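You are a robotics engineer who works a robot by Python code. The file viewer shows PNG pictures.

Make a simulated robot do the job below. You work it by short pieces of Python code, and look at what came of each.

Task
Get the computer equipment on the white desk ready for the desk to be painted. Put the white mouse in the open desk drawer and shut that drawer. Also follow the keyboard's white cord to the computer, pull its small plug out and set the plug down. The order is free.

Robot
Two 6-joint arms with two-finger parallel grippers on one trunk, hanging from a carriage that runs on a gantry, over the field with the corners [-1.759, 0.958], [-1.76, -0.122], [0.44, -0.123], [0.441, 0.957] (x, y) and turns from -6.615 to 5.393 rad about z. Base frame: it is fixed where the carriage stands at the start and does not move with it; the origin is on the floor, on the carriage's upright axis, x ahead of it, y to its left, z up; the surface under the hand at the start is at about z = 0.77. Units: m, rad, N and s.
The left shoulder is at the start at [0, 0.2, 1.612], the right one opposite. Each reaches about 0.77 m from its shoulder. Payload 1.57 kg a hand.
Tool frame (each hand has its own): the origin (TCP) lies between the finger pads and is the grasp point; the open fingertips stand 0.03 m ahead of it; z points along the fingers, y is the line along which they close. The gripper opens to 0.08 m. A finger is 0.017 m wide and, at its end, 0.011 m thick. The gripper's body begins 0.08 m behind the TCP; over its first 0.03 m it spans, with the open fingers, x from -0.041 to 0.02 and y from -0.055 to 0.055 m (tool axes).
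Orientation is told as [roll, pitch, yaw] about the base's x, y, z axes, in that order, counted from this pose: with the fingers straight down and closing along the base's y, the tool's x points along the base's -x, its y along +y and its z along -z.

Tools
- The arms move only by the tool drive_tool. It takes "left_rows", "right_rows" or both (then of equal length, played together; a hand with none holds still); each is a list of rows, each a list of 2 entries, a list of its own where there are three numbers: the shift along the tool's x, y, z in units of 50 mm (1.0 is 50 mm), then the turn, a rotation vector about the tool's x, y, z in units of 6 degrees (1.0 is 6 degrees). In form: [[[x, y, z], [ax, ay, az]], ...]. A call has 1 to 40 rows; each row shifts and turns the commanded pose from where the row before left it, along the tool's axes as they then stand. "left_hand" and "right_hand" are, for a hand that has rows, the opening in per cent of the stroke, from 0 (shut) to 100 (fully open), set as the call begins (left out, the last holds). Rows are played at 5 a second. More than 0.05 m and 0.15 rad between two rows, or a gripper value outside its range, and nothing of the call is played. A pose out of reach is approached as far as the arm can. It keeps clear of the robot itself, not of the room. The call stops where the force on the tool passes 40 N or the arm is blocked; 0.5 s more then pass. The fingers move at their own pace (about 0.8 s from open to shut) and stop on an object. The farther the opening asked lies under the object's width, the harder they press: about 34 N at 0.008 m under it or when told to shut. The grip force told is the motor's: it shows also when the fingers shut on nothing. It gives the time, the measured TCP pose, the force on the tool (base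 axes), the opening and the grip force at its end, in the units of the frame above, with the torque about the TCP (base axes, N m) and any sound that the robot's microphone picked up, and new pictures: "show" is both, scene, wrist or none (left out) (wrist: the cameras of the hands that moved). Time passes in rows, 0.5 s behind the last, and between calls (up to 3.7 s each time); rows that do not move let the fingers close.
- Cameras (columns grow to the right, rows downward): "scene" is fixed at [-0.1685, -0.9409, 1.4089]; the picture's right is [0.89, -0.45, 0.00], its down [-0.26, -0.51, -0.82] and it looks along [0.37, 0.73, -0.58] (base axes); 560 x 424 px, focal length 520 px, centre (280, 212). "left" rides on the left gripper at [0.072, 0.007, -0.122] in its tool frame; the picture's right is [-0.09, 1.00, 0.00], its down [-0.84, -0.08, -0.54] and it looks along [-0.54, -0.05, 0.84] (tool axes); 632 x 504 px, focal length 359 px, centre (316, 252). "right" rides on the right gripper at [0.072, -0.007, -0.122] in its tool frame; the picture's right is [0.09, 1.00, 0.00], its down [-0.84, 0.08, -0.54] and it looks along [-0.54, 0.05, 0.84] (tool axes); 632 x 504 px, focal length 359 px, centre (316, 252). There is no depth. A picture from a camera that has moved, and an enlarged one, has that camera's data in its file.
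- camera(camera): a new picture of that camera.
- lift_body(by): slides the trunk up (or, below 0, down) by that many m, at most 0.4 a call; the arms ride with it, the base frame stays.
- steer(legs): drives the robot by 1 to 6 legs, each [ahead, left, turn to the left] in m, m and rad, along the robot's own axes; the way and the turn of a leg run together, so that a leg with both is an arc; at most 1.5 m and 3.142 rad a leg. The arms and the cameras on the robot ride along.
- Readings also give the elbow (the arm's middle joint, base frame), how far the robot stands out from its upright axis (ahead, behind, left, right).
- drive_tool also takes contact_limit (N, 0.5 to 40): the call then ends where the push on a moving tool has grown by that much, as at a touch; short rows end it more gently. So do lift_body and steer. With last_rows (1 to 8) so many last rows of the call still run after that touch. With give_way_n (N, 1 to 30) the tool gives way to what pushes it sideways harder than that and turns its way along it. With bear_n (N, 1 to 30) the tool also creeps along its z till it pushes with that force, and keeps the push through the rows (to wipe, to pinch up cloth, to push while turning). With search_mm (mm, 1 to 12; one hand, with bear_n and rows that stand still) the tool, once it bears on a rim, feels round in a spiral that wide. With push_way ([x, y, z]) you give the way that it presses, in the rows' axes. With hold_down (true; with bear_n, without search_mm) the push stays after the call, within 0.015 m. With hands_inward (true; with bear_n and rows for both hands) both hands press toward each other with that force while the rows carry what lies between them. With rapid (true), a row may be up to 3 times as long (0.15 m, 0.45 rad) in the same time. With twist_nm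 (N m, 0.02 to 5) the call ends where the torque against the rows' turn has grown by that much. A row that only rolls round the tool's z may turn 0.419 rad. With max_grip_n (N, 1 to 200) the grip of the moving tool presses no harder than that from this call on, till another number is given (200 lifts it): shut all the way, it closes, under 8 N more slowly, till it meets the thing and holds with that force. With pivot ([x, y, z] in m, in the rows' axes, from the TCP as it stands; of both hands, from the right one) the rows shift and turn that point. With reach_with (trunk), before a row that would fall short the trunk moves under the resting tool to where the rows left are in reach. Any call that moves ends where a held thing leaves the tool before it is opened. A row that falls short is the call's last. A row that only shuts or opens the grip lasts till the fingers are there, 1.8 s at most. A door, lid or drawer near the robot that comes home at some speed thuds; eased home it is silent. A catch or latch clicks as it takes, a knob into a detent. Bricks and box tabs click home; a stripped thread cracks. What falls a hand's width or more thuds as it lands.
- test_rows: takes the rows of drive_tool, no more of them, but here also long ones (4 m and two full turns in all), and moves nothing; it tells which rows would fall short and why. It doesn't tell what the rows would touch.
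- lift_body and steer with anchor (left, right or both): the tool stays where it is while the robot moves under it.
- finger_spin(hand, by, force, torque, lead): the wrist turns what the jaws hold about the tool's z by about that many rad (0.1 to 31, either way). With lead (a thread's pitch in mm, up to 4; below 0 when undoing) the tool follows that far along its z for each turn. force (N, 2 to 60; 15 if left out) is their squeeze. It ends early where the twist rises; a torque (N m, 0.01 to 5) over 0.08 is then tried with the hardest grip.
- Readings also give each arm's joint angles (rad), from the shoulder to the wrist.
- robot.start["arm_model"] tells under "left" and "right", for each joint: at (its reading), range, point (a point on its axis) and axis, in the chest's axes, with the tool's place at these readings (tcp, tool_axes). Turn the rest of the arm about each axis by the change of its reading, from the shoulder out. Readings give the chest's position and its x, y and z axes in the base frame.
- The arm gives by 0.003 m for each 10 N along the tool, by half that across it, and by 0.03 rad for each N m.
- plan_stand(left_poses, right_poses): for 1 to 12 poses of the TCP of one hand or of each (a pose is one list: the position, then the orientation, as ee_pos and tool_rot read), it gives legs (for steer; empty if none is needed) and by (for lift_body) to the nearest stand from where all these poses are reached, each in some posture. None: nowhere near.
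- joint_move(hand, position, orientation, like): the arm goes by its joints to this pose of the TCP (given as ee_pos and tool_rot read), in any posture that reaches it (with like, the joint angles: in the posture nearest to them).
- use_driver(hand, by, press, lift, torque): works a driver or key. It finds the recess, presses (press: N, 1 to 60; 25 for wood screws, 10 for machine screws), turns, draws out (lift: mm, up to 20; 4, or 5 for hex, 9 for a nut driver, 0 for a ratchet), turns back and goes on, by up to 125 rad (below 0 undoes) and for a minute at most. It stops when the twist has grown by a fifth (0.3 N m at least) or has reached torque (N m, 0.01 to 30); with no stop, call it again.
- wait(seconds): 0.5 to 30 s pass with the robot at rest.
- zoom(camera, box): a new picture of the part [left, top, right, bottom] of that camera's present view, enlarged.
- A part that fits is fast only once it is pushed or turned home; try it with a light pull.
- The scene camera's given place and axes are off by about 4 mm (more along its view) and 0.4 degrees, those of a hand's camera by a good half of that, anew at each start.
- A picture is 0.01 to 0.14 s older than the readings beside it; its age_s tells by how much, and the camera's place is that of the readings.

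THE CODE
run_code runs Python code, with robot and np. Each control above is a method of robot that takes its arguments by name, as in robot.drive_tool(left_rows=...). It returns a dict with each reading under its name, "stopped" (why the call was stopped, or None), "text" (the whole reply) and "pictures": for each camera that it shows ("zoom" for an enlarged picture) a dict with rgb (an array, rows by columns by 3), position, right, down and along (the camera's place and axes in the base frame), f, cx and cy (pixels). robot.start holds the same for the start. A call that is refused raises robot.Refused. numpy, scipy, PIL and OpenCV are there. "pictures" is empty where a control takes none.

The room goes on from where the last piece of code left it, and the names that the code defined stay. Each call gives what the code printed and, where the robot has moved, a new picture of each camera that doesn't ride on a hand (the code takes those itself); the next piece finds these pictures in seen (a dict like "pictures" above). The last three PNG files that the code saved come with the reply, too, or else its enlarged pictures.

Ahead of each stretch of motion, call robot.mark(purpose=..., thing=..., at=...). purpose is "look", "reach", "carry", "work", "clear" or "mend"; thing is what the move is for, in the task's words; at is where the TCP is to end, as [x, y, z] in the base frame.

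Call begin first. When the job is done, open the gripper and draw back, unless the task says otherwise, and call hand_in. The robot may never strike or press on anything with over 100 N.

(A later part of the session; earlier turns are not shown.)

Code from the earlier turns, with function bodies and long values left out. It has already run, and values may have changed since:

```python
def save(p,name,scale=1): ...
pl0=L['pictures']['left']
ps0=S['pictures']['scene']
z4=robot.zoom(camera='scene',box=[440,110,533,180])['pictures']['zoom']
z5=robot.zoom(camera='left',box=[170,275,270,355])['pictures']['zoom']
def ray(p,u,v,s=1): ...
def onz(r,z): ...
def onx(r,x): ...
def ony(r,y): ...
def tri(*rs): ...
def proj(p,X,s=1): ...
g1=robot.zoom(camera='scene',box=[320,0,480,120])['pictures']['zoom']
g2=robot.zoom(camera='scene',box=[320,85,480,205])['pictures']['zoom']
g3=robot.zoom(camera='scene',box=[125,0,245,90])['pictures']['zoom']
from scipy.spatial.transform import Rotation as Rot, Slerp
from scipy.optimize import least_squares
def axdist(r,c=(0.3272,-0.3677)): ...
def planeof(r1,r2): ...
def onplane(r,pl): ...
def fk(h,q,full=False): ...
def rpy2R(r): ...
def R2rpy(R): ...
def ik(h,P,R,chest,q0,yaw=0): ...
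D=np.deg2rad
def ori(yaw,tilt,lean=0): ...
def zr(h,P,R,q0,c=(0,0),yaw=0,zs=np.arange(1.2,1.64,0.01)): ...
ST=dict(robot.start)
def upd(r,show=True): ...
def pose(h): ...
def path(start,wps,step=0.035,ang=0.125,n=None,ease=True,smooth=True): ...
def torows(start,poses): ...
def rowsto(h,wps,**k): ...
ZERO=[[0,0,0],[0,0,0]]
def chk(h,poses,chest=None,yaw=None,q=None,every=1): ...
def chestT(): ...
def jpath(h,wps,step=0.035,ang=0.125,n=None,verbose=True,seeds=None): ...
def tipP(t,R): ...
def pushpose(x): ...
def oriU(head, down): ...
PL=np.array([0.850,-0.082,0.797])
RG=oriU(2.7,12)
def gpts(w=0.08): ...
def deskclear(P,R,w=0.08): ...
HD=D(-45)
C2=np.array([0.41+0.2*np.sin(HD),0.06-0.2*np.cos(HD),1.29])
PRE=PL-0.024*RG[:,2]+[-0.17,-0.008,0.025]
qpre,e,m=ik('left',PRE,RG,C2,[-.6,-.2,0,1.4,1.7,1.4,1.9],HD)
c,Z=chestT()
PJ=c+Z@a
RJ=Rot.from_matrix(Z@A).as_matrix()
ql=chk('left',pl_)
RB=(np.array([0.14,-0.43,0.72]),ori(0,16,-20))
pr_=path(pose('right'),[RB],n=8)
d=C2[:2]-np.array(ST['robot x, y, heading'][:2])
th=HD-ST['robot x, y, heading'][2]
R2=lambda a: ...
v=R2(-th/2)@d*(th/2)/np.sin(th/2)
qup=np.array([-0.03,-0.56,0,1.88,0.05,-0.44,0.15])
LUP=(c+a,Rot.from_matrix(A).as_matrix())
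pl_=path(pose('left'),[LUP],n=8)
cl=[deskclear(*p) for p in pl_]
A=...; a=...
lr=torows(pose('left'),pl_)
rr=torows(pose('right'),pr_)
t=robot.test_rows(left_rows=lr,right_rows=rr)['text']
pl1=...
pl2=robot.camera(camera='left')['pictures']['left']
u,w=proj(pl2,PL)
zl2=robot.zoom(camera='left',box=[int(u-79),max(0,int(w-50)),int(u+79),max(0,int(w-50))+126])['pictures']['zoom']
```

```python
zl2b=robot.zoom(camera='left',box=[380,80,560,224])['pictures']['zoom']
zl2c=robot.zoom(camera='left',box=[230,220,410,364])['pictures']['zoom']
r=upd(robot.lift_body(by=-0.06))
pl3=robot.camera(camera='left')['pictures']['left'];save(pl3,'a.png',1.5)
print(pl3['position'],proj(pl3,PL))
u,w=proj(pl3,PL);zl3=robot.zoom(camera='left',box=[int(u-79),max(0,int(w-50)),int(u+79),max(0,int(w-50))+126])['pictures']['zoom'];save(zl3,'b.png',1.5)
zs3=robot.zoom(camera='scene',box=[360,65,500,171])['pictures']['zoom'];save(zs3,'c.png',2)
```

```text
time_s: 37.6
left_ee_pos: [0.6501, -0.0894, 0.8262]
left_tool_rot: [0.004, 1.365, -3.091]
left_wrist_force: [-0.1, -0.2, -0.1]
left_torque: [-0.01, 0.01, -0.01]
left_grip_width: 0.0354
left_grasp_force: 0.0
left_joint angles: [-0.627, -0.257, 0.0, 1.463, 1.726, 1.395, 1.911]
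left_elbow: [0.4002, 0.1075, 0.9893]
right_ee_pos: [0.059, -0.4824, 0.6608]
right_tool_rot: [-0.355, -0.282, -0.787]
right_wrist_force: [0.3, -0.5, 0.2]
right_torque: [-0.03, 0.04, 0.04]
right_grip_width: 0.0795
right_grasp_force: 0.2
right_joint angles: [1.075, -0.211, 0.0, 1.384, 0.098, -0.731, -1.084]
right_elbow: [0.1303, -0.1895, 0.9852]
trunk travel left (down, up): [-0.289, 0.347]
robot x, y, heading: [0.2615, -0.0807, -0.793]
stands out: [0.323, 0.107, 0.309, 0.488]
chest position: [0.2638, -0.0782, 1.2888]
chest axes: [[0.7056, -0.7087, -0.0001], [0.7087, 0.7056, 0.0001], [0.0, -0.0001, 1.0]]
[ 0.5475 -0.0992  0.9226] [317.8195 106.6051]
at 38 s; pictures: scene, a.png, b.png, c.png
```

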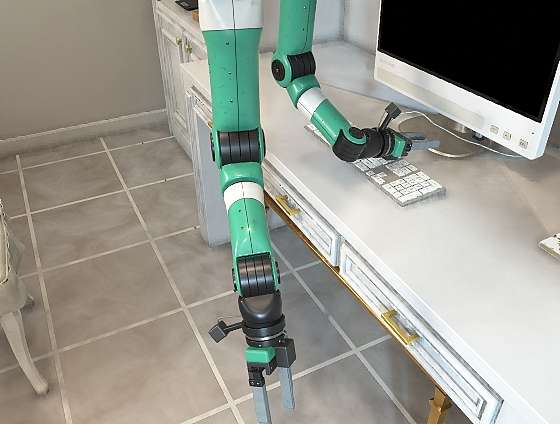

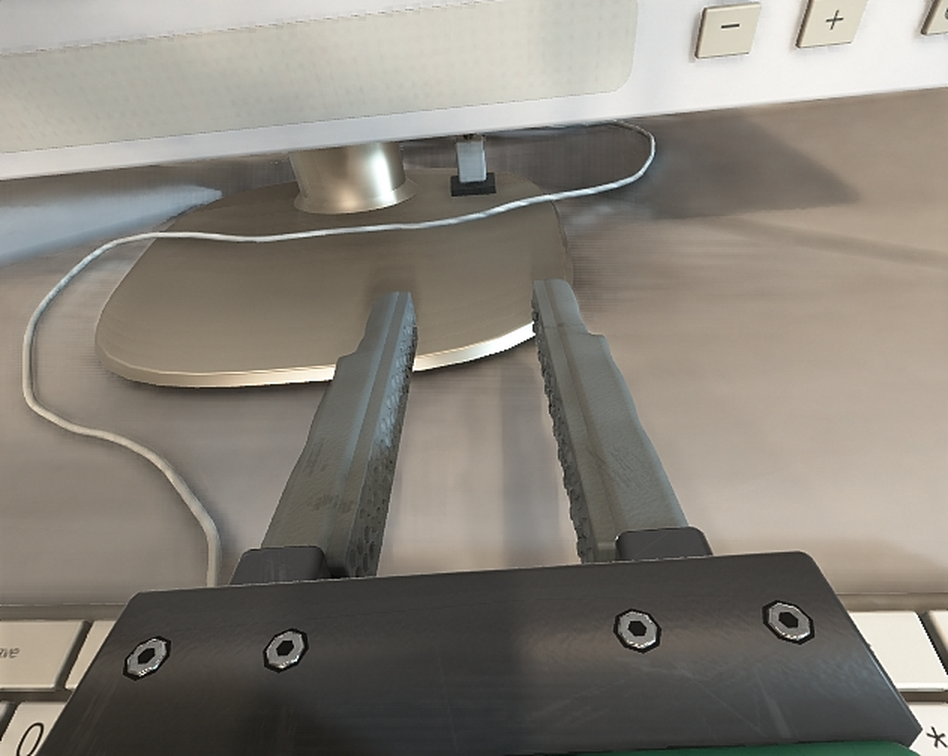

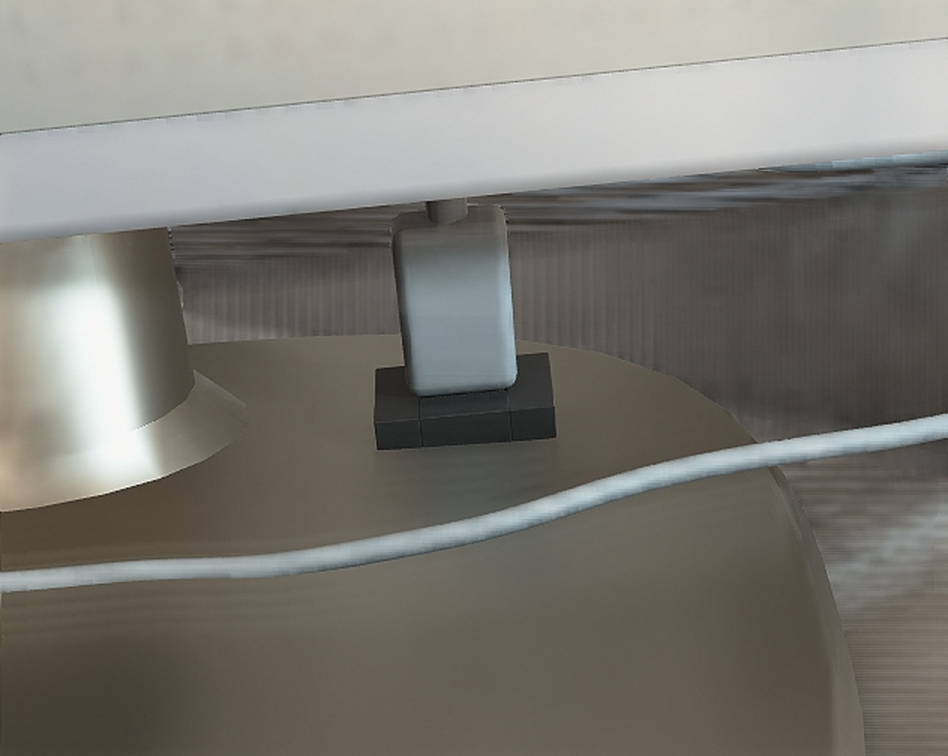

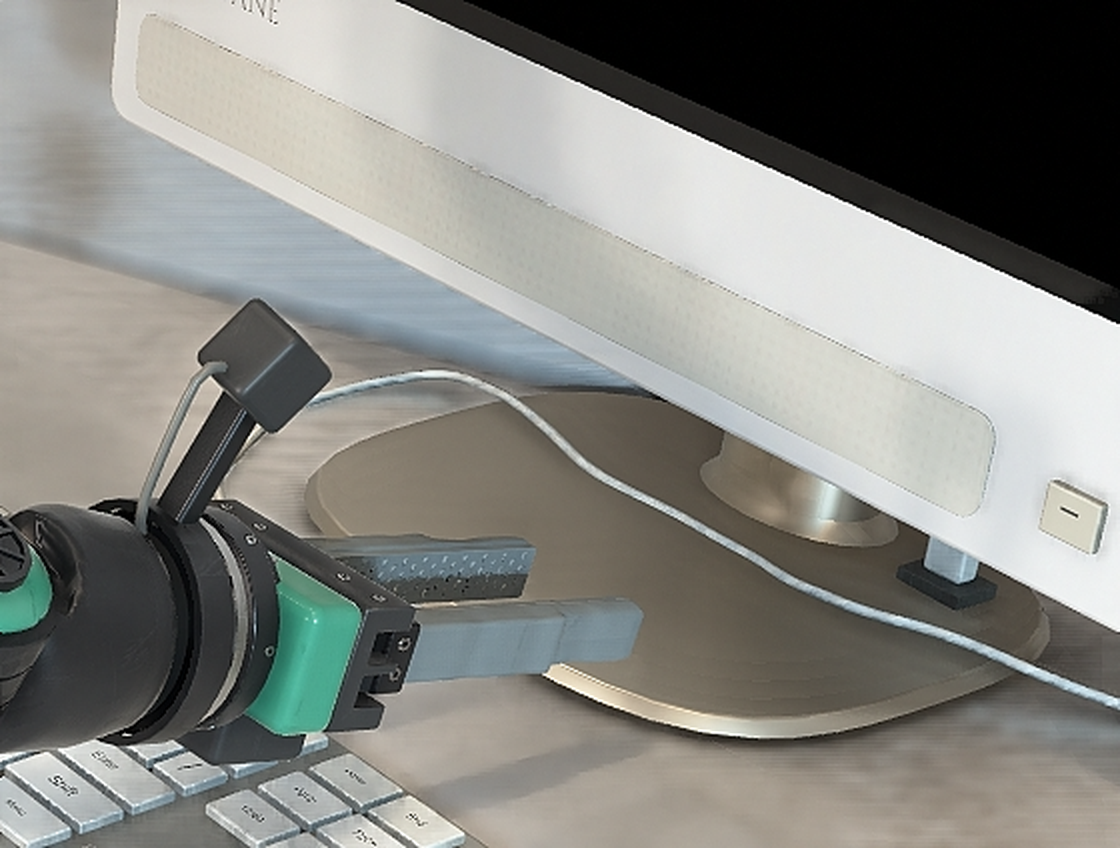

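```python
obs={'A':[(z4,388,315,2),(z5,405,333,1.5),(zl2,382,408,1.5),(zl3,375,423,1.5)],
'B':[(z4,477,361,2),(zl2,540,395,1.5),(zl3,554,407,1.5)],
'C':[(z4,387,331,2),(z5,405,317,1.5),(zl2,384,431,1.5),(zl3,377,450,1.5)],
'D':[(z4,476,378,2),(zl2,541,421,1.5),(zl3,556,437,1.5)],
'Bb':[(z4,536,341,2),(zl2,535,336,1.5),(zl3,548,353,1.5)],
'minus':[(z4,647,233,2),(pl2,697,184,1.5),(pl3,730,26,1.5)],
'plus':[(z4,798,315,2),(pl2,782,180,1.5),(pl3,834,19,1.5)],
'kb':[(ps0,609,254,2),(pl0,487,294,1.5),(pl1,872,375,1.5)],
'blk':[(g1,404,348,2),(pl0,559,538,1.5)],
'corner':[(ps0,688,82,2),(pl0,880,452,1.5),(pl1,571,24,1.5)],
'neck':[(z5,354,449,1.5),(zl3,447,219,1.5)]}
P3,R3=pose('left')
isS=lambda p: abs(p['position'][1]+0.9409)<1e-3
def corr(p,x):
    d=x[:6] if isS(p) else x[6:12]
    M=np.array([p['right'],p['down'],p['along']]).T;M2=M@Rot.from_rotvec(d[3:]).as_matrix()
    return dict(position=np.array(p['position'])+M@d[:3],right=M2[:,0],down=M2[:,1],along=M2[:,2],f=p['f'],cx=p['cx'],cy=p['cy'])
Pr0=np.array(robot.start['right_ee_pos']);Rr0=rpy2R(robot.start['right_tool_rot'])
known=[(P3+R3@[.0085,-.0177,.03],pl3,410,293,1.5),(P3+R3@[.0085,.0177,.03],pl3,532,281,1.5),(P3+R3@[.0085,-.0177,.03],zs3,536,546,2),(P3+R3@[-.0085,-.0177,.03],zs3,524,597,2),(Pr0+Rr0@[.0085,.04,.03],g2,362,587,2),(Pr0+Rr0@[-.0085,.04,.03],g2,419,569,2)]
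names=list(obs)
x0=np.r_[np.zeros(12),np.concatenate([tri(*[ray(*o) for o in obs[n]])[0] for n in names])]
def res(x):
    out=list(x[:12]/np.array([.004,.004,.006,.005,.005,.005,.002,.002,.003,.003,.003,.003]))
    def e(X,p,u,v,s,sg):
        o,d=ray(corr(p,x),u,v,s);dist=np.linalg.norm(X-o)
        return list(np.cross(X-o,d)/np.hypot(sg,dist*np.hypot(1.0/p['f'],0 if isS(p) else 0.002)))
    for i,n in enumerate(names):
        for o in obs[n]: out+=e(x[12+3*i:15+3*i],*o,0.0005)
    for k in known: out+=e(*k,0.001)
    return np.array(out)
s=least_squares(res,x0,loss='soft_l1');XC=s.x;print(XC[:12],s.cost)
for i,n in enumerate(names): print(n,x0[12+3*i:15+3*i],XC[12+3*i:15+3*i])
cr=lambda p,u,v,s=1.5: ray(corr(p,XC),u,v,s)
pls=[planeof(cr(z4,0,42,2),cr(z4,1070,595,2)),planeof(cr(zl2,0,373),cr(zl2,948,292)),planeof(cr(zl3,0,240),cr(zl3,760,169)),planeof(cr(z5,245,477),cr(z5,948,418))]
for y in (-0.05,-0.087,-0.12):
    A=np.array([[n[0],n[2]] for n,c in pls]);b=np.array([c-n[1]*y for n,c in pls]);sol=np.linalg.lstsq(A,b,rcond=None)[0];print('edge',y,sol,A@sol-b, np.linalg.solve(A[1:3],b[1:3]))
xf=XC[12]+0.004
print('plug front',[onx(cr(zl3,*uv),xf) for uv in [(392,230),(507,220),(407,395),(517,386)]])
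plf=planeof(cr(zs3,560,672,2),cr(zs3,660,717,2))
print('foot rim top',[onplane(cr(pl3,*uv),plf) for uv in [(420,357),(460,348)]])
print('edge dir',[onz(cr(pl2,*uv),0.843) for uv in [(0,298),(900,219)]])
print('cord',[onz(cr(zl3,*uv),0.781) for uv in [(0,580),(300,560),(500,515),(650,472)]])
```

```text
[ 0.0024  0.0005  0.0037  0.0013 -0.001  -0.0008  0.0013 -0.0003  0.0038
  0.0012 -0.0001  0.0006] 4.82447792838938
A [ 0.8411 -0.0673  0.7843] [ 0.8417 -0.0673  0.7832]
B [ 0.8454 -0.0916  0.7819] [ 0.8425 -0.0928  0.7834]
C [ 0.8413 -0.0674  0.7802] [ 0.8424 -0.0672  0.7789]
D [ 0.8461 -0.0916  0.777 ] [ 0.8434 -0.0927  0.7787]
Bb [ 0.863  -0.0909  0.7821] [ 0.86   -0.092   0.7836]
minus [ 0.7766 -0.1813  0.8672] [ 0.7759 -0.1808  0.8667]
plus [ 0.7783 -0.2181  0.8657] [ 0.7781 -0.2173  0.8651]
kb [0.4871 0.2008 0.7704] [0.4882 0.2022 0.77  ]
blk [0.7553 0.2605 0.9282] [0.7559 0.2617 0.9279]
corner [1.0255 0.8397 0.761 ] [1.0228 0.8367 0.7618]
neck [ 0.8443 -0.079   0.8116] [ 0.8522 -0.0798  0.8071]
edge -0.05 [0.771  0.8391] [-0. -0.  0.  0.] [0.7709 0.8391]
edge -0.087 [0.7727 0.8389] [ 0.0001 -0.     -0.0001 -0.0001] [0.7731 0.8387]
edge -0.12 [0.7743 0.8388] [ 0.0001 -0.0001 -0.0002 -0.0002] [0.775  0.8383]
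plug front [array([ 0.8457, -0.0727,  0.8086]), array([ 0.8457, -0.0882,  0.8087]), array([ 0.8457, -0.0722,  0.7856]), array([ 0.8457, -0.0879,  0.7857])]
foot rim top [array([ 0.7236, -0.0583,  0.764 ]), array([ 0.7297, -0.0755,  0.7627])]
edge dir [array([0.7572, 0.1479, 0.843 ]), array([ 0.7757, -0.2727,  0.843 ])]
cord [array([ 0.8092, -0.0186,  0.781 ]), array([ 0.8089, -0.0591,  0.781 ]), array([ 0.8173, -0.0855,  0.781 ]), array([ 0.8264, -0.1058,  0.781 ])]
at 38 s; pictures: none, as the robot has not moved
```

```python
Pl0=np.array(robot.start['left_ee_pos']);Rl0=rpy2R(robot.start['left_tool_rot'])
def intool(r,P,R,x): 
    X=onplane(r,(R[:,0],R[:,0]@P+x));return R.T@(X-P)
print('motor corner',intool(cr(g3,775,252,2),Pl0,Rl0,-0.041),intool(cr(zs3,302,752,2),P3,R3,-0.041))
RG=oriU(2.6,13);PL=np.array([0.851,-0.0797,0.7968]);PGR=PL-0.022*RG[:,2]
def under(P,R,w=0.0354):
    G=gpts(w);X=P+G@R.T
    zs=np.linspace(-0.066,0.03,49);F=P+np.c_[np.interp(zs,[-.066,0,.03],[.0108,.0098,.0085]),0*zs,zs]@R.T
    X2=np.r_[X,F]
    xe=0.7715-0.046*(X2[:,1]+0.087)
    scr=np.hypot(np.maximum(xe-X2[:,0],0),np.maximum(0.8375-X2[:,2],0)).min()
    floor=np.where((X[:,0]>0.695)&(X[:,1]>-0.135),0.779,np.where((X[:,0]<0.615)&(X[:,0]>0.475)&(X[:,1]>-0.245),0.787,0.77))
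    return round(float(scr),4),round(float((X[:,2]-floor).min()),4)
print(PGR,under(PGR,RG))
A1=PGR-0.108*RG[:,2]+[0,0,0.001]
ps=path(pose('left'),[(A1,RG)],step=0.02);ps2=path((A1,RG),[(PGR,RG)],step=0.02,ease=False)
print([under(*p) for p in ps+ps2]);chk('left',ps+ps2,every=3)
t=robot.test_rows(left_rows=torows(pose('left'),ps+ps2))['text'];print(t)
if t.startswith('every'):
    robot.mark(purpose='reach',thing="keyboard cord's small plug",at=PGR.tolist())
    r=upd(robot.drive_tool(left_rows=torows(pose('left'),ps),show='wrist'))
    pl4=r['pictures']['left'];save(pl4,'a.png',1.5)
    u,w=proj(pl4,PL);zl4=robot.zoom(camera='left',box=[int(u-79),int(w-40),int(u+79),int(w-40)+126])['pictures']['zoom'];save(zl4,'b.png',1.5)
    zs4=robot.zoom(camera='scene',box=[380,65,520,171])['pictures']['zoom'];save(zs4,'c.png',2)
    print(A1,pose('left'),RG)
    print([proj(corr(zl4,XC),XC[12+3*i:15+3*i],1.5) for i in range(4)])
```

```text
motor corner [-0.041   0.0134 -0.0691] [-0.041   0.0108 -0.0751]
[ 0.8296 -0.0807  0.8017] (0.0093, 0.0035)
[(0.0846, 0.0181), (0.0723, 0.0186), (0.0538, 0.0193), (0.0356, 0.0201), (0.0237, 0.029), (0.0181, 0.0293), (0.0122, 0.0251), (0.0116, 0.0246), (0.0113, 0.0204), (0.0112, 0.0119), (0.0111, 0.0077), (0.0093, 0.0035)]
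0 [ 0.6563 -0.0891  0.8263] [-0.59 -0.25  1.46  1.72  1.37  1.9 ] 0.0 0.64
3 [ 0.7059 -0.0864  0.8268] [-0.31 -0.22  1.45  1.65  1.1   1.84] 0.0 0.91
6 [ 0.742  -0.0847  0.8228] [-0.14 -0.16  1.38  1.6   0.94  1.84] 0.0 0.99
9 [ 0.7945 -0.0823  0.8102] [ 0.06 -0.02  1.18  1.47  0.76  1.93] 0.0 1.07
11 [ 0.8296 -0.0807  0.8017] [0.15 0.1  1.   1.33 0.69 2.05] 0.0 0.95
every row is in reach
time_s: 39.2
left_ee_pos: [0.7269, -0.0849, 0.8259]
left_tool_rot: [0.004, 1.345, -3.095]
left_wrist_force: [-0.2, 0.0, 1.0]
left_torque: [-0.02, -0.02, -0.05]
left_grip_width: 0.0354
left_grasp_force: 0.0
left_joint angles: [-0.209, -0.188, 0.0, 1.426, 1.63, 1.005, 1.826]
left_elbow: [0.392, 0.0835, 0.9844]
right_ee_pos: [0.0591, -0.4827, 0.6604]
right_tool_rot: [-0.355, -0.282, -0.787]
right_wrist_force: [-0.3, 0.3, 0.1]
right_torque: [-0.01, 0.03, -0.02]
right_grip_width: 0.0795
right_grasp_force: 0.1
right_joint angles: [1.075, -0.209, 0.0, 1.379, 0.099, -0.728, -1.084]
right_elbow: [0.1306, -0.1923, 0.9856]
left joints allow a turn about the tool's z of: [4.712, -1.047]
trunk travel left (down, up): [-0.289, 0.347]
robot x, y, heading: [0.2615, -0.0807, -0.793]
stands out: [0.373, 0.094, 0.365, 0.488]
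chest position: [0.2638, -0.0783, 1.2891]
chest axes: [[0.7056, -0.7086, 0.0], [0.7086, 0.7056, 0.0], [0.0, 0.0, 1.0]]
[ 0.7245 -0.0854  0.827 ] (array([ 0.7269, -0.0849,  0.8259]), array([[ 0.2236,  0.0427,  0.9737],
       [ 0.0104, -0.9991,  0.0414],
       [ 0.9746,  0.0009, -0.2239]])) [[ 0.2247  0.0454  0.9734]
 [ 0.0102 -0.999   0.0442]
 [ 0.9744  0.     -0.225 ]]
[array([367.0786, 391.4006]), array([587.2326, 372.2879]), array([371.2611, 419.6664]), array([588.7514, 403.1288])]
at 39 s; pictures: scene, a.png, b.png, c.png
```

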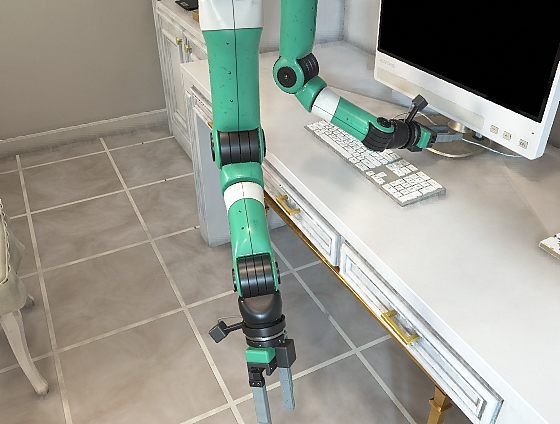

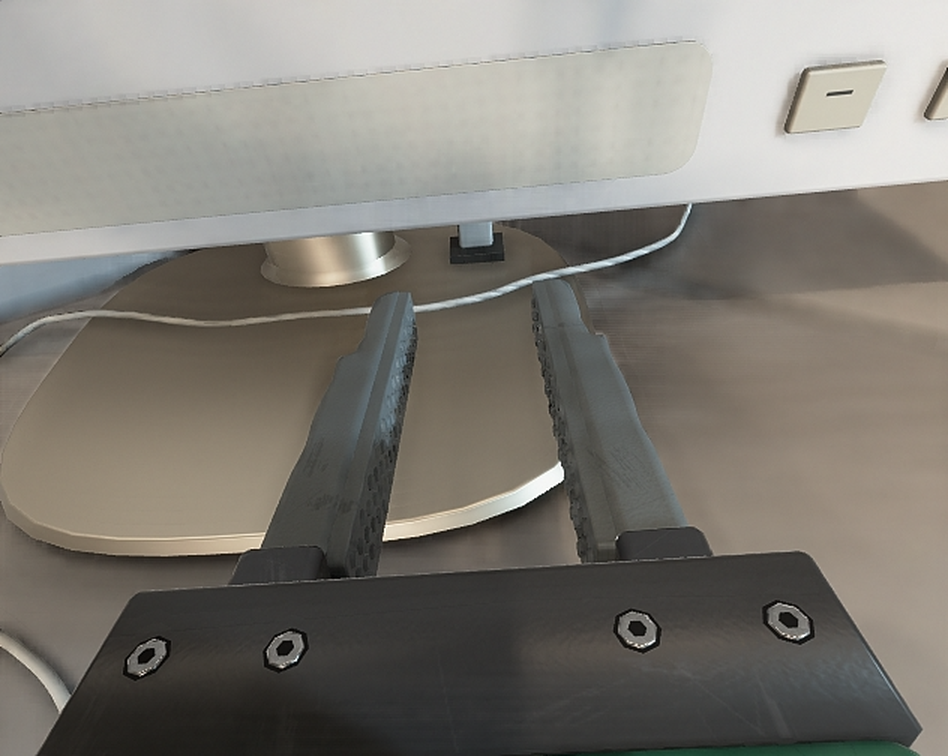

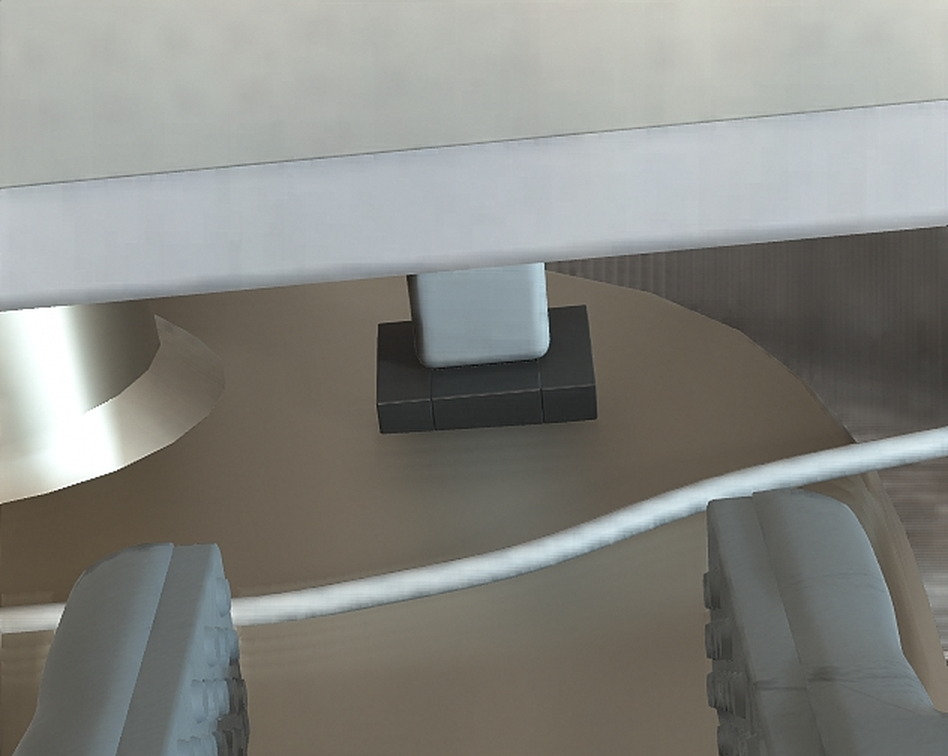

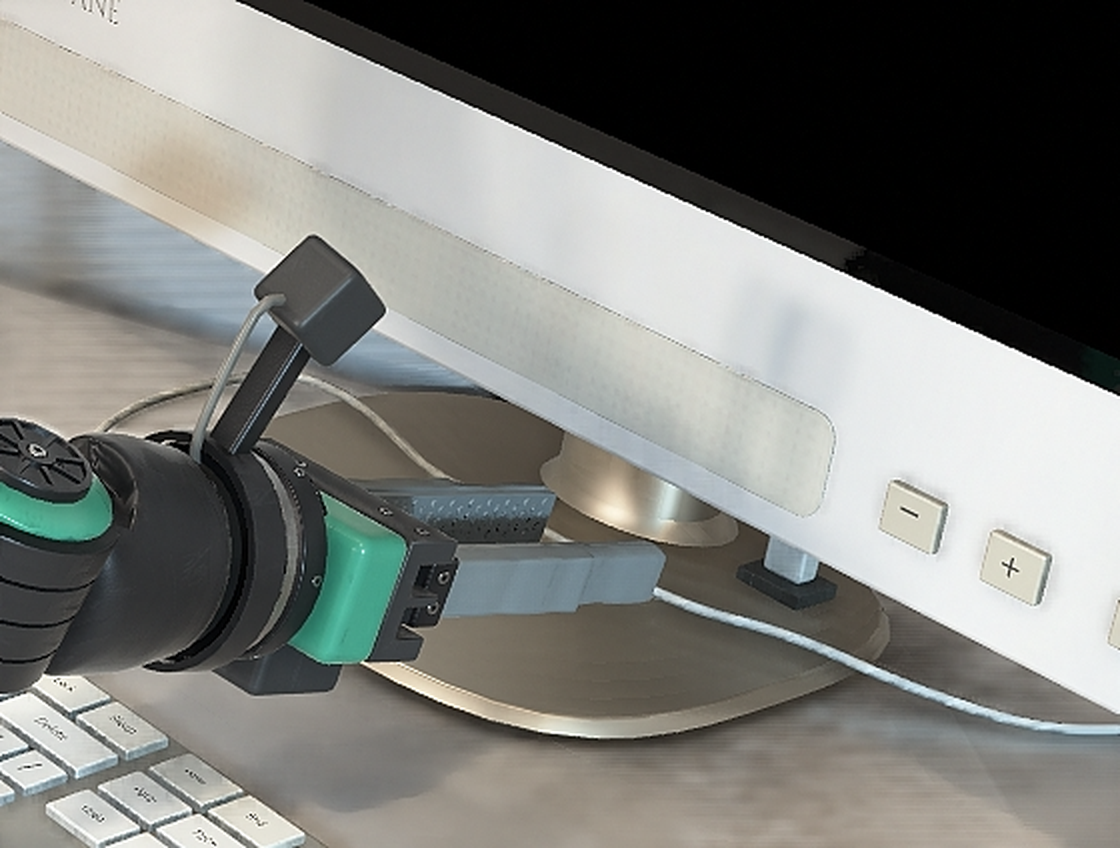

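```python
P4,R4=pose('left')
def intooly(r,P,R,y):
    X=onplane(r,(R[:,1],R[:,1]@P+y));return R.T@(X-P)
for y in (0.005,0.01,0.015,0.02,0.025): print(intooly(cr(g3,775,252,2),Pl0,Rl0,-y),intooly(cr(zs4,333,690,2),P4,R4,y),intooly(cr(zs4,254,696,2),P4,R4,y))
for y in (0.04,0.045): print('rail',intooly(cr(zs4,456,541,2),P4,R4,y),intooly(cr(zs4,417,659,2),P4,R4,y),intooly(cr(g3,743,338,2),Pl0,Rl0,-y))
print('tip',intooly(cr(g3,955,735,2),Pl0,Rl0,-0.05),intooly(cr(zs4,665,558,2),P4,R4,0.028),intooly(cr(zs4,556,492,2),P4,R4,-0.0177))
print('finger root',intooly(cr(zs4,457,560,2),P4,R4,0.031),intooly(cr(zs4,442,618,2),P4,R4,0.031))
print('block front',intool(cr(pl4,660,530),P4,R4,0.012),'rail front',intool(cr(pl4,480,570),P4,R4,0.02))
print('cam',intooly(cr(zs4,385,310,2),P4,R4,0.019))
print([onz(cr(zl4,*uv),0.7833) for uv in [(377,404),(595,385)]], tri(cr(zl4,377,404),cr(z4,388,315,2)),tri(cr(zl4,595,385),cr(z4,477,361,2)))
print(tri(cr(pl4,840,93),cr(z4,647,233,2)))
pa_=planeof(cr(zl4,0,311),cr(zl4,948,226));print(onplane(cr(zs4,680,477,2),pa_))
print('rim',[onz(cr(pl4,*uv),0.77) for uv in [(200,557),(400,541),(500,514),(562,481)]],[onz(cr(pl4,*uv),0.776) for uv in [(200,538),(400,523),(500,497),(562,464)]])
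```

```text
[-0.038  -0.005  -0.0768] [-0.0455  0.005  -0.0691] [-0.0463  0.005  -0.1022]
[-0.0372 -0.01   -0.079 ] [-0.043  0.01  -0.075] [-0.0438  0.01   -0.1079]
[-0.0364 -0.015  -0.0811] [-0.0405  0.015  -0.0809] [-0.0414  0.015  -0.1137]
[-0.0355 -0.02   -0.0832] [-0.038   0.02   -0.0869] [-0.0389  0.02   -0.1194]
[-0.0347 -0.025  -0.0853] [-0.0355  0.025  -0.0928] [-0.0364  0.025  -0.1251]
rail [ 0.0182  0.04   -0.0814] [-0.0191  0.04   -0.0799] [-0.0151 -0.04   -0.08  ]
rail [ 0.0204  0.045  -0.0876] [-0.0167  0.045  -0.086 ] [-0.0143 -0.045  -0.0822]
tip [-0.0047 -0.05    0.0284] [0.0061 0.028  0.0292] [ 0.009  -0.0177  0.0269]
finger root [ 0.0082  0.031  -0.067 ] [-0.0104  0.031  -0.0644]
block front [ 0.012   0.0277 -0.0694] rail front [ 0.02    0.0045 -0.0803]
cam [ 0.0797  0.019  -0.1189]
[array([ 0.8389, -0.0686,  0.7833]), array([ 0.84  , -0.0936,  0.7833])] (array([ 0.8398, -0.0686,  0.7834]), [0.0005, 0.0005]) (array([ 0.8411, -0.0936,  0.7834]), [0.0007, 0.0007])
(array([ 0.7756, -0.181 ,  0.8659]), [0.001, 0.001])
[1.232  0.3155 0.5673]
rim [array([0.7016, 0.0032, 0.77  ]), array([ 0.7056, -0.0593,  0.77  ]), array([ 0.7141, -0.09  ,  0.77  ]), array([ 0.7255, -0.1101,  0.77  ])] [array([0.7048, 0.0016, 0.776 ]), array([ 0.7084, -0.0601,  0.776 ]), array([ 0.7164, -0.0903,  0.776 ]), array([ 0.7279, -0.1102,  0.776 ])]
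at 39 s; pictures: none, as the robot has not moved
```

```python
def gpts(w=0.08):
    pts=[]
    for z,hx,t in [(0.03,.0085,.011),(0,.0095,.013),(-0.03,.010,.016),(-0.064,.0108,.016),(-0.068,.0115,.016),(-0.079,.0115,.016)]:
        for sx in(-1,1):
            for sy in(-1,1):
                pts+=[[sx*hx,sy*w/2,z],[sx*hx,sy*(w/2+t),z]]
    pts+=[[x,y,z] for x in(-.02,.02) for y in(-.042,0,.042) for z in(-.08,-.12)]
    pts+=[[-.041,y,z] for y in(-.016,.016) for z in(-.081,-.12)]
    pts+=[[.072+a,.007+b,-.122+c] for a in(-.018,.024) for b in(-.013,.013) for c in(-.03,.008)]
    pts+=[[.036*np.cos(a),.036*np.sin(a),z] for a in np.arange(0,6.28,.785) for z in(-.13,-.225)]
    return np.array(pts)
RG=oriU(2.6,14);PL=np.array([0.850,-0.0803,0.7978]);PGR=PL-0.021*RG[:,2]
print(PGR,under(PGR,RG))
ps=path(pose('left'),[(PGR,RG)],n=21,ease=False)
r=upd(robot.drive_tool(left_rows=torows(pose('left'),ps),contact_limit=4,show='wrist'))
pl5=r['pictures']['left'];save(pl5,'a.png',1.5)
zs5=robot.zoom(camera='scene',box=[420,100,513,170])['pictures']['zoom'];save(zs5,'c.png',2)
P,R=pose('left');print(R.T@(PL-P),under(P,R))
```

```text
[ 0.8296 -0.0812  0.8029] (0.0085, 0.0037)
time_s: 43.8
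left_ee_pos: [0.8267, -0.0801, 0.8033]
left_tool_rot: [-0.003, 1.33, -3.1]
left_wrist_force: [0.1, -0.3, -0.6]
left_torque: [-0.02, -0.01, 0.02]
left_grip_width: 0.0354
left_grasp_force: 0.0
left_joint angles: [0.145, 0.077, 0.0, 1.045, 1.398, 0.677, 1.986]
left_elbow: [0.4517, 0.0262, 0.9899]
right_ee_pos: [0.0591, -0.4826, 0.6603]
right_tool_rot: [-0.354, -0.282, -0.788]
right_wrist_force: [0.1, 0.6, 0.2]
right_torque: [0.02, -0.02, 0.0]
right_grip_width: 0.0795
right_grasp_force: 0.1
right_joint angles: [1.075, -0.208, 0.0, 1.377, 0.099, -0.728, -1.084]
right_elbow: [0.1306, -0.1923, 0.9856]
left joints allow a turn about the tool's z of: [4.887, -1.047]
trunk travel left (down, up): [-0.289, 0.347]
robot x, y, heading: [0.2615, -0.0807, -0.793]
stands out: [0.44, 0.094, 0.441, 0.488]
chest position: [0.2639, -0.0783, 1.2891]
chest axes: [[0.7056, -0.7086, 0.0], [0.7086, 0.7056, 0.0], [0.0, 0.0, 1.0]]
[0.0002 0.0012 0.0239] (0.0092, 0.0038)
at 44 s; pictures: scene, a.png, c.png
```

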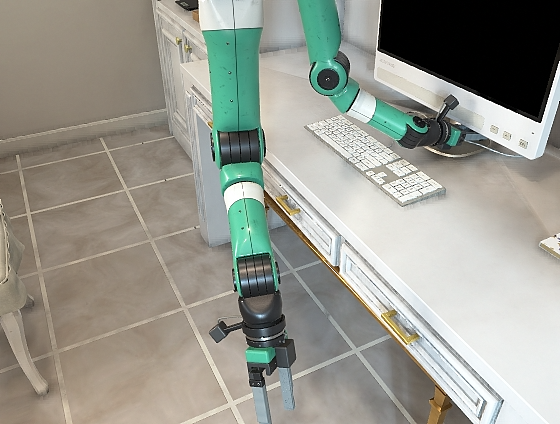

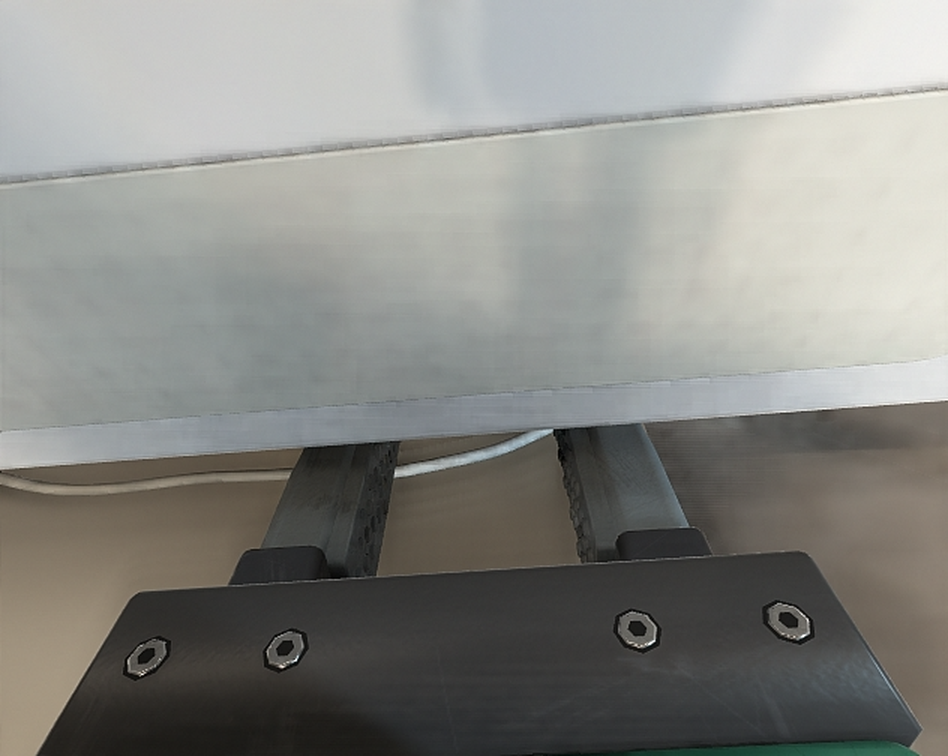

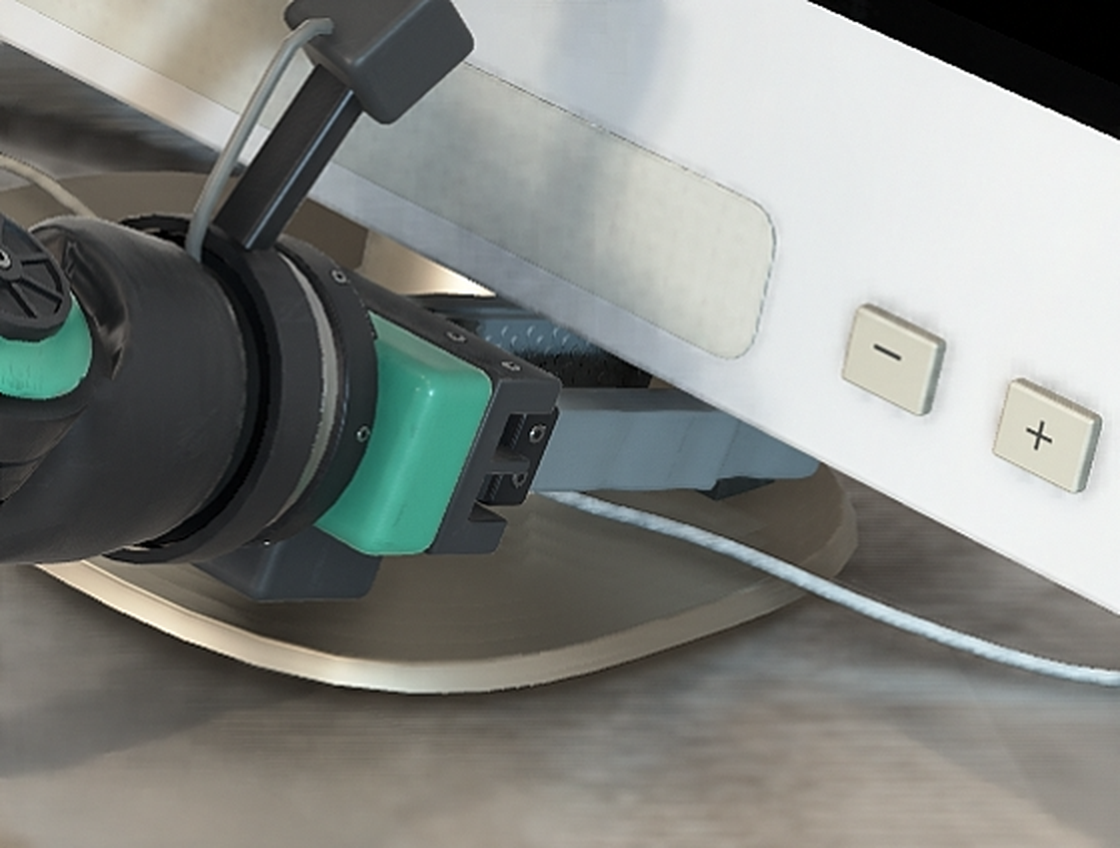

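```python
pls2=[planeof(cr(pl5,0,468),cr(pl5,948,400)),pa_,pls[1],pls[2]]
for y in (-0.06,-0.1):
    A=np.array([[n[0],n[2]] for n,c in pls2]);b=np.array([c-n[1]*y for n,c in pls2]);sol=np.linalg.lstsq(A,b,rcond=None)[0];print('edge',y,sol,A@sol-b)
r=upd(robot.drive_tool(left_rows=[[[0,0.001/0.05,0.004/0.05],[0,0,0]]],contact_limit=4),False);print(r['stopped'],r['left_ee_pos'],r['left_wrist_force'])
r=upd(robot.drive_tool(left_rows=[ZERO],left_hand=0,max_grip_n=34,show='wrist'))
save(r['pictures']['left'],'a.png',1.5)
zs5=robot.zoom(camera='scene',box=[420,100,513,170])['pictures']['zoom'];save(zs5,'c.png',2)
P,R=pose('left');print(R.T@(PL-P),under(P,R,0.015))
```

```text
edge -0.06 [0.7765 0.8361] [ 0.0005 -0.0013 -0.0001  0.0011]
edge -0.1 [0.7784 0.8358] [ 0.0004 -0.0013 -0.0001  0.001 ]
None [0.8312, -0.0817, 0.8016] [0.0, -1.0, 0.0]
time_s: 45.3
left_ee_pos: [0.8311, -0.0812, 0.8016]
left_tool_rot: [-0.005, 1.329, -3.097]
left_wrist_force: [-0.2, -0.1, -0.1]
left_mean force: [0.17, 0.32, -0.06]
left_torque: [-0.01, -0.04, 0.04]
left_grip_width: 0.0148
left_grasp_force: 33.8
left_joint angles: [0.152, 0.099, 0.0, 1.012, 1.379, 0.674, 2.007]
left_elbow: [0.4554, 0.0207, 0.9911]
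right_ee_pos: [0.0591, -0.4825, 0.6603]
right_tool_rot: [-0.356, -0.283, -0.788]
right_wrist_force: [0.4, 0.5, -0.4]
right_mean force: [-0.15, -0.05, -0.07]
right_torque: [0.01, -0.03, -0.01]
right_grip_width: 0.0795
right_grasp_force: 0.0
right_joint angles: [1.075, -0.208, 0.0, 1.377, 0.099, -0.728, -1.084]
right_elbow: [0.1306, -0.1923, 0.9856]
left joints allow a turn about the tool's z of: [4.887, -0.873]
trunk travel left (down, up): [-0.289, 0.347]
robot x, y, heading: [0.2615, -0.0807, -0.793]
stands out: [0.437, 0.094, 0.436, 0.488]
chest position: [0.2638, -0.0782, 1.2891]
chest axes: [[0.7056, -0.7086, -0.0001], [0.7086, 0.7056, 0.0001], [0.0, -0.0001, 1.0]]
[0.0008 0.     0.0193] (0.0091, 0.0022)
at 45 s; pictures: scene, a.png, c.png
```

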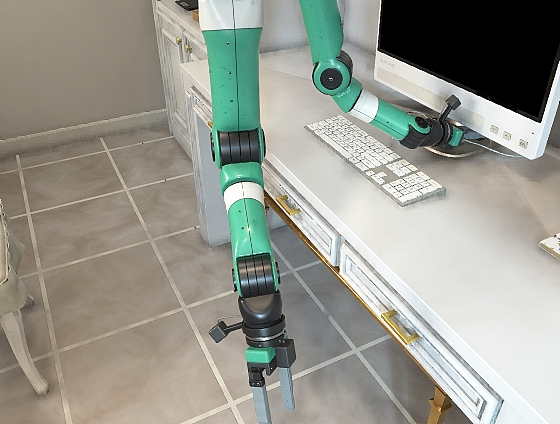

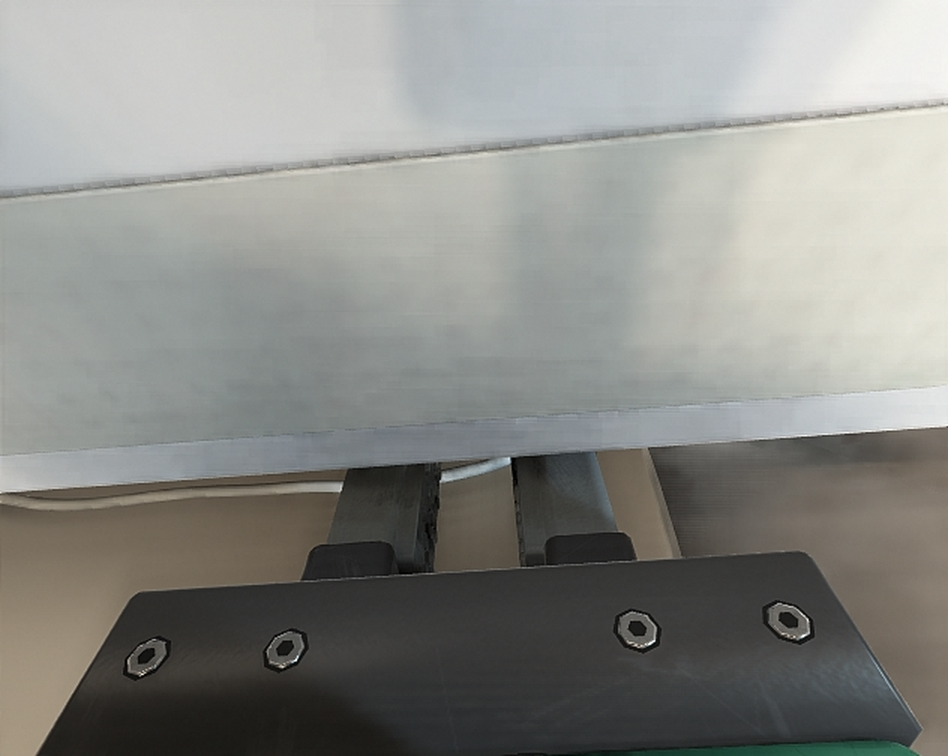

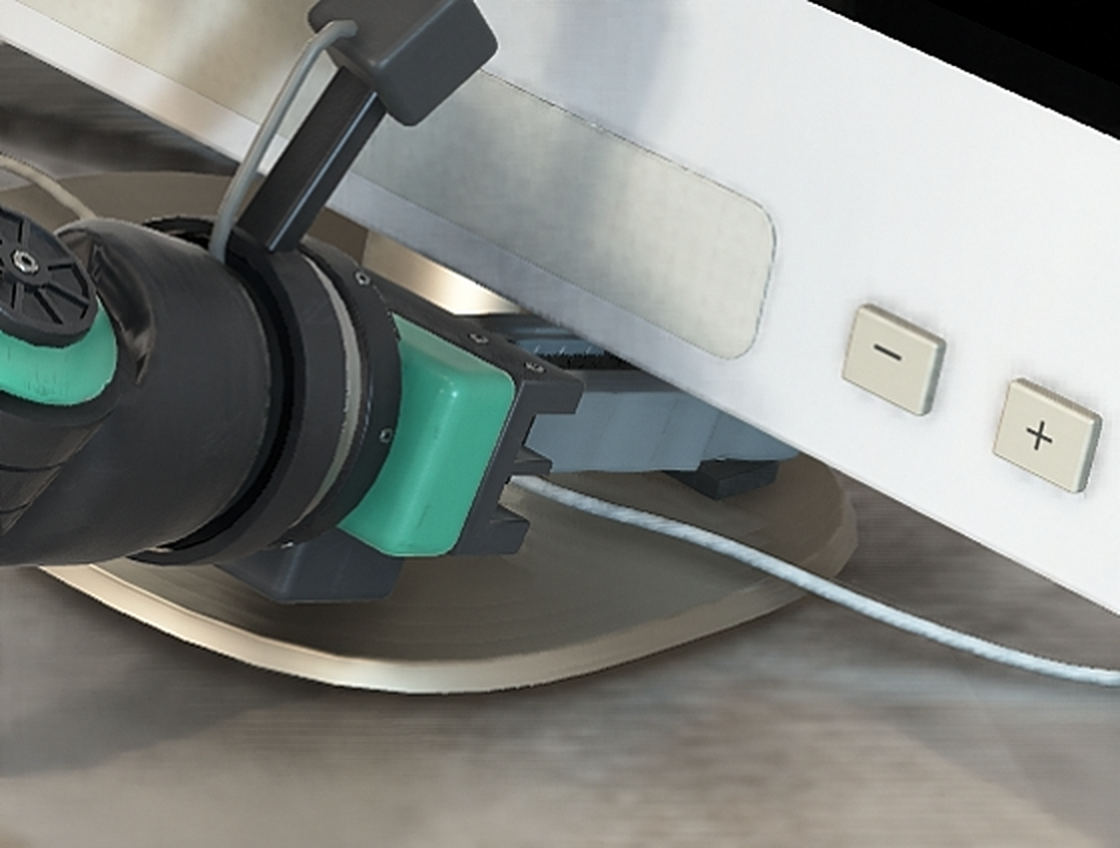

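```python
P,R=pose('left');OFF=np.array([0.0008,0,0.0193]);PL0=P+R@OFF;RGR=R.copy()
def pull(h,a):
    Rr=RGR@Rot.from_euler('y',D(a)).as_matrix();return PL0+[0,0,h]-Rr@OFF,Rr
ps=[pull(h,max(0,h-0.004)*520) for h in np.arange(0.0015,0.0136,0.0015)]
print([under(*p,0.015) for p in ps],ps[-1][1][:,2])
robot.mark(purpose='work',thing="keyboard cord's small plug",at=ps[-1][0].tolist())
r=upd(robot.drive_tool(left_rows=torows((P,R),ps),contact_limit=25,show='wrist'))
save(r['pictures']['left'],'a.png',1.5)
zs6=robot.zoom(camera='scene',box=[420,100,513,170])['pictures']['zoom'];save(zs6,'c.png',2)
P,R=pose('left');print(P+R@OFF-PL0,under(P,R,0.015))
```

```text
[(0.0078, 0.0037), (0.0064, 0.0052), (0.0056, 0.0062), (0.0055, 0.0062), (0.0051, 0.0063), (0.0048, 0.0063), (0.0045, 0.0064), (0.0042, 0.0064), (0.0038, 0.0065)] [ 0.9867  0.049  -0.1549]
time_s: 47.6
left_ee_pos: [0.8315, -0.0817, 0.8141]
left_tool_rot: [0.001, 1.411, -3.095]
left_wrist_force: [-0.5, 0.5, 0.0]
left_torque: [-0.03, -0.01, 0.02]
left_grip_width: 0.0148
left_grasp_force: 33.7
left_joint angles: [0.14, 0.103, 0.0, 0.972, 1.236, 0.735, 2.142]
left_elbow: [0.4599, 0.0225, 0.9934]
right_ee_pos: [0.0591, -0.4827, 0.6603]
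right_tool_rot: [-0.356, -0.283, -0.788]
right_wrist_force: [0.1, -0.1, 0.2]
right_torque: [-0.03, -0.03, -0.01]
right_grip_width: 0.0795
right_grasp_force: 0.0
right_joint angles: [1.075, -0.208, 0.0, 1.377, 0.099, -0.728, -1.084]
right_elbow: [0.1306, -0.1923, 0.9856]
left joints allow a turn about the tool's z of: [5.061, -0.873]
trunk travel left (down, up): [-0.289, 0.347]
robot x, y, heading: [0.2615, -0.0807, -0.793]
stands out: [0.437, 0.094, 0.435, 0.488]
chest position: [0.2638, -0.0783, 1.2891]
chest axes: [[0.7056, -0.7086, 0.0], [0.7086, 0.7056, 0.0], [0.0, 0.0, 1.0]]
heard: pop
[ 0.0007 -0.0006  0.0141] (0.0029, 0.0075)
at 48 s; pictures: scene, a.png, c.png
```

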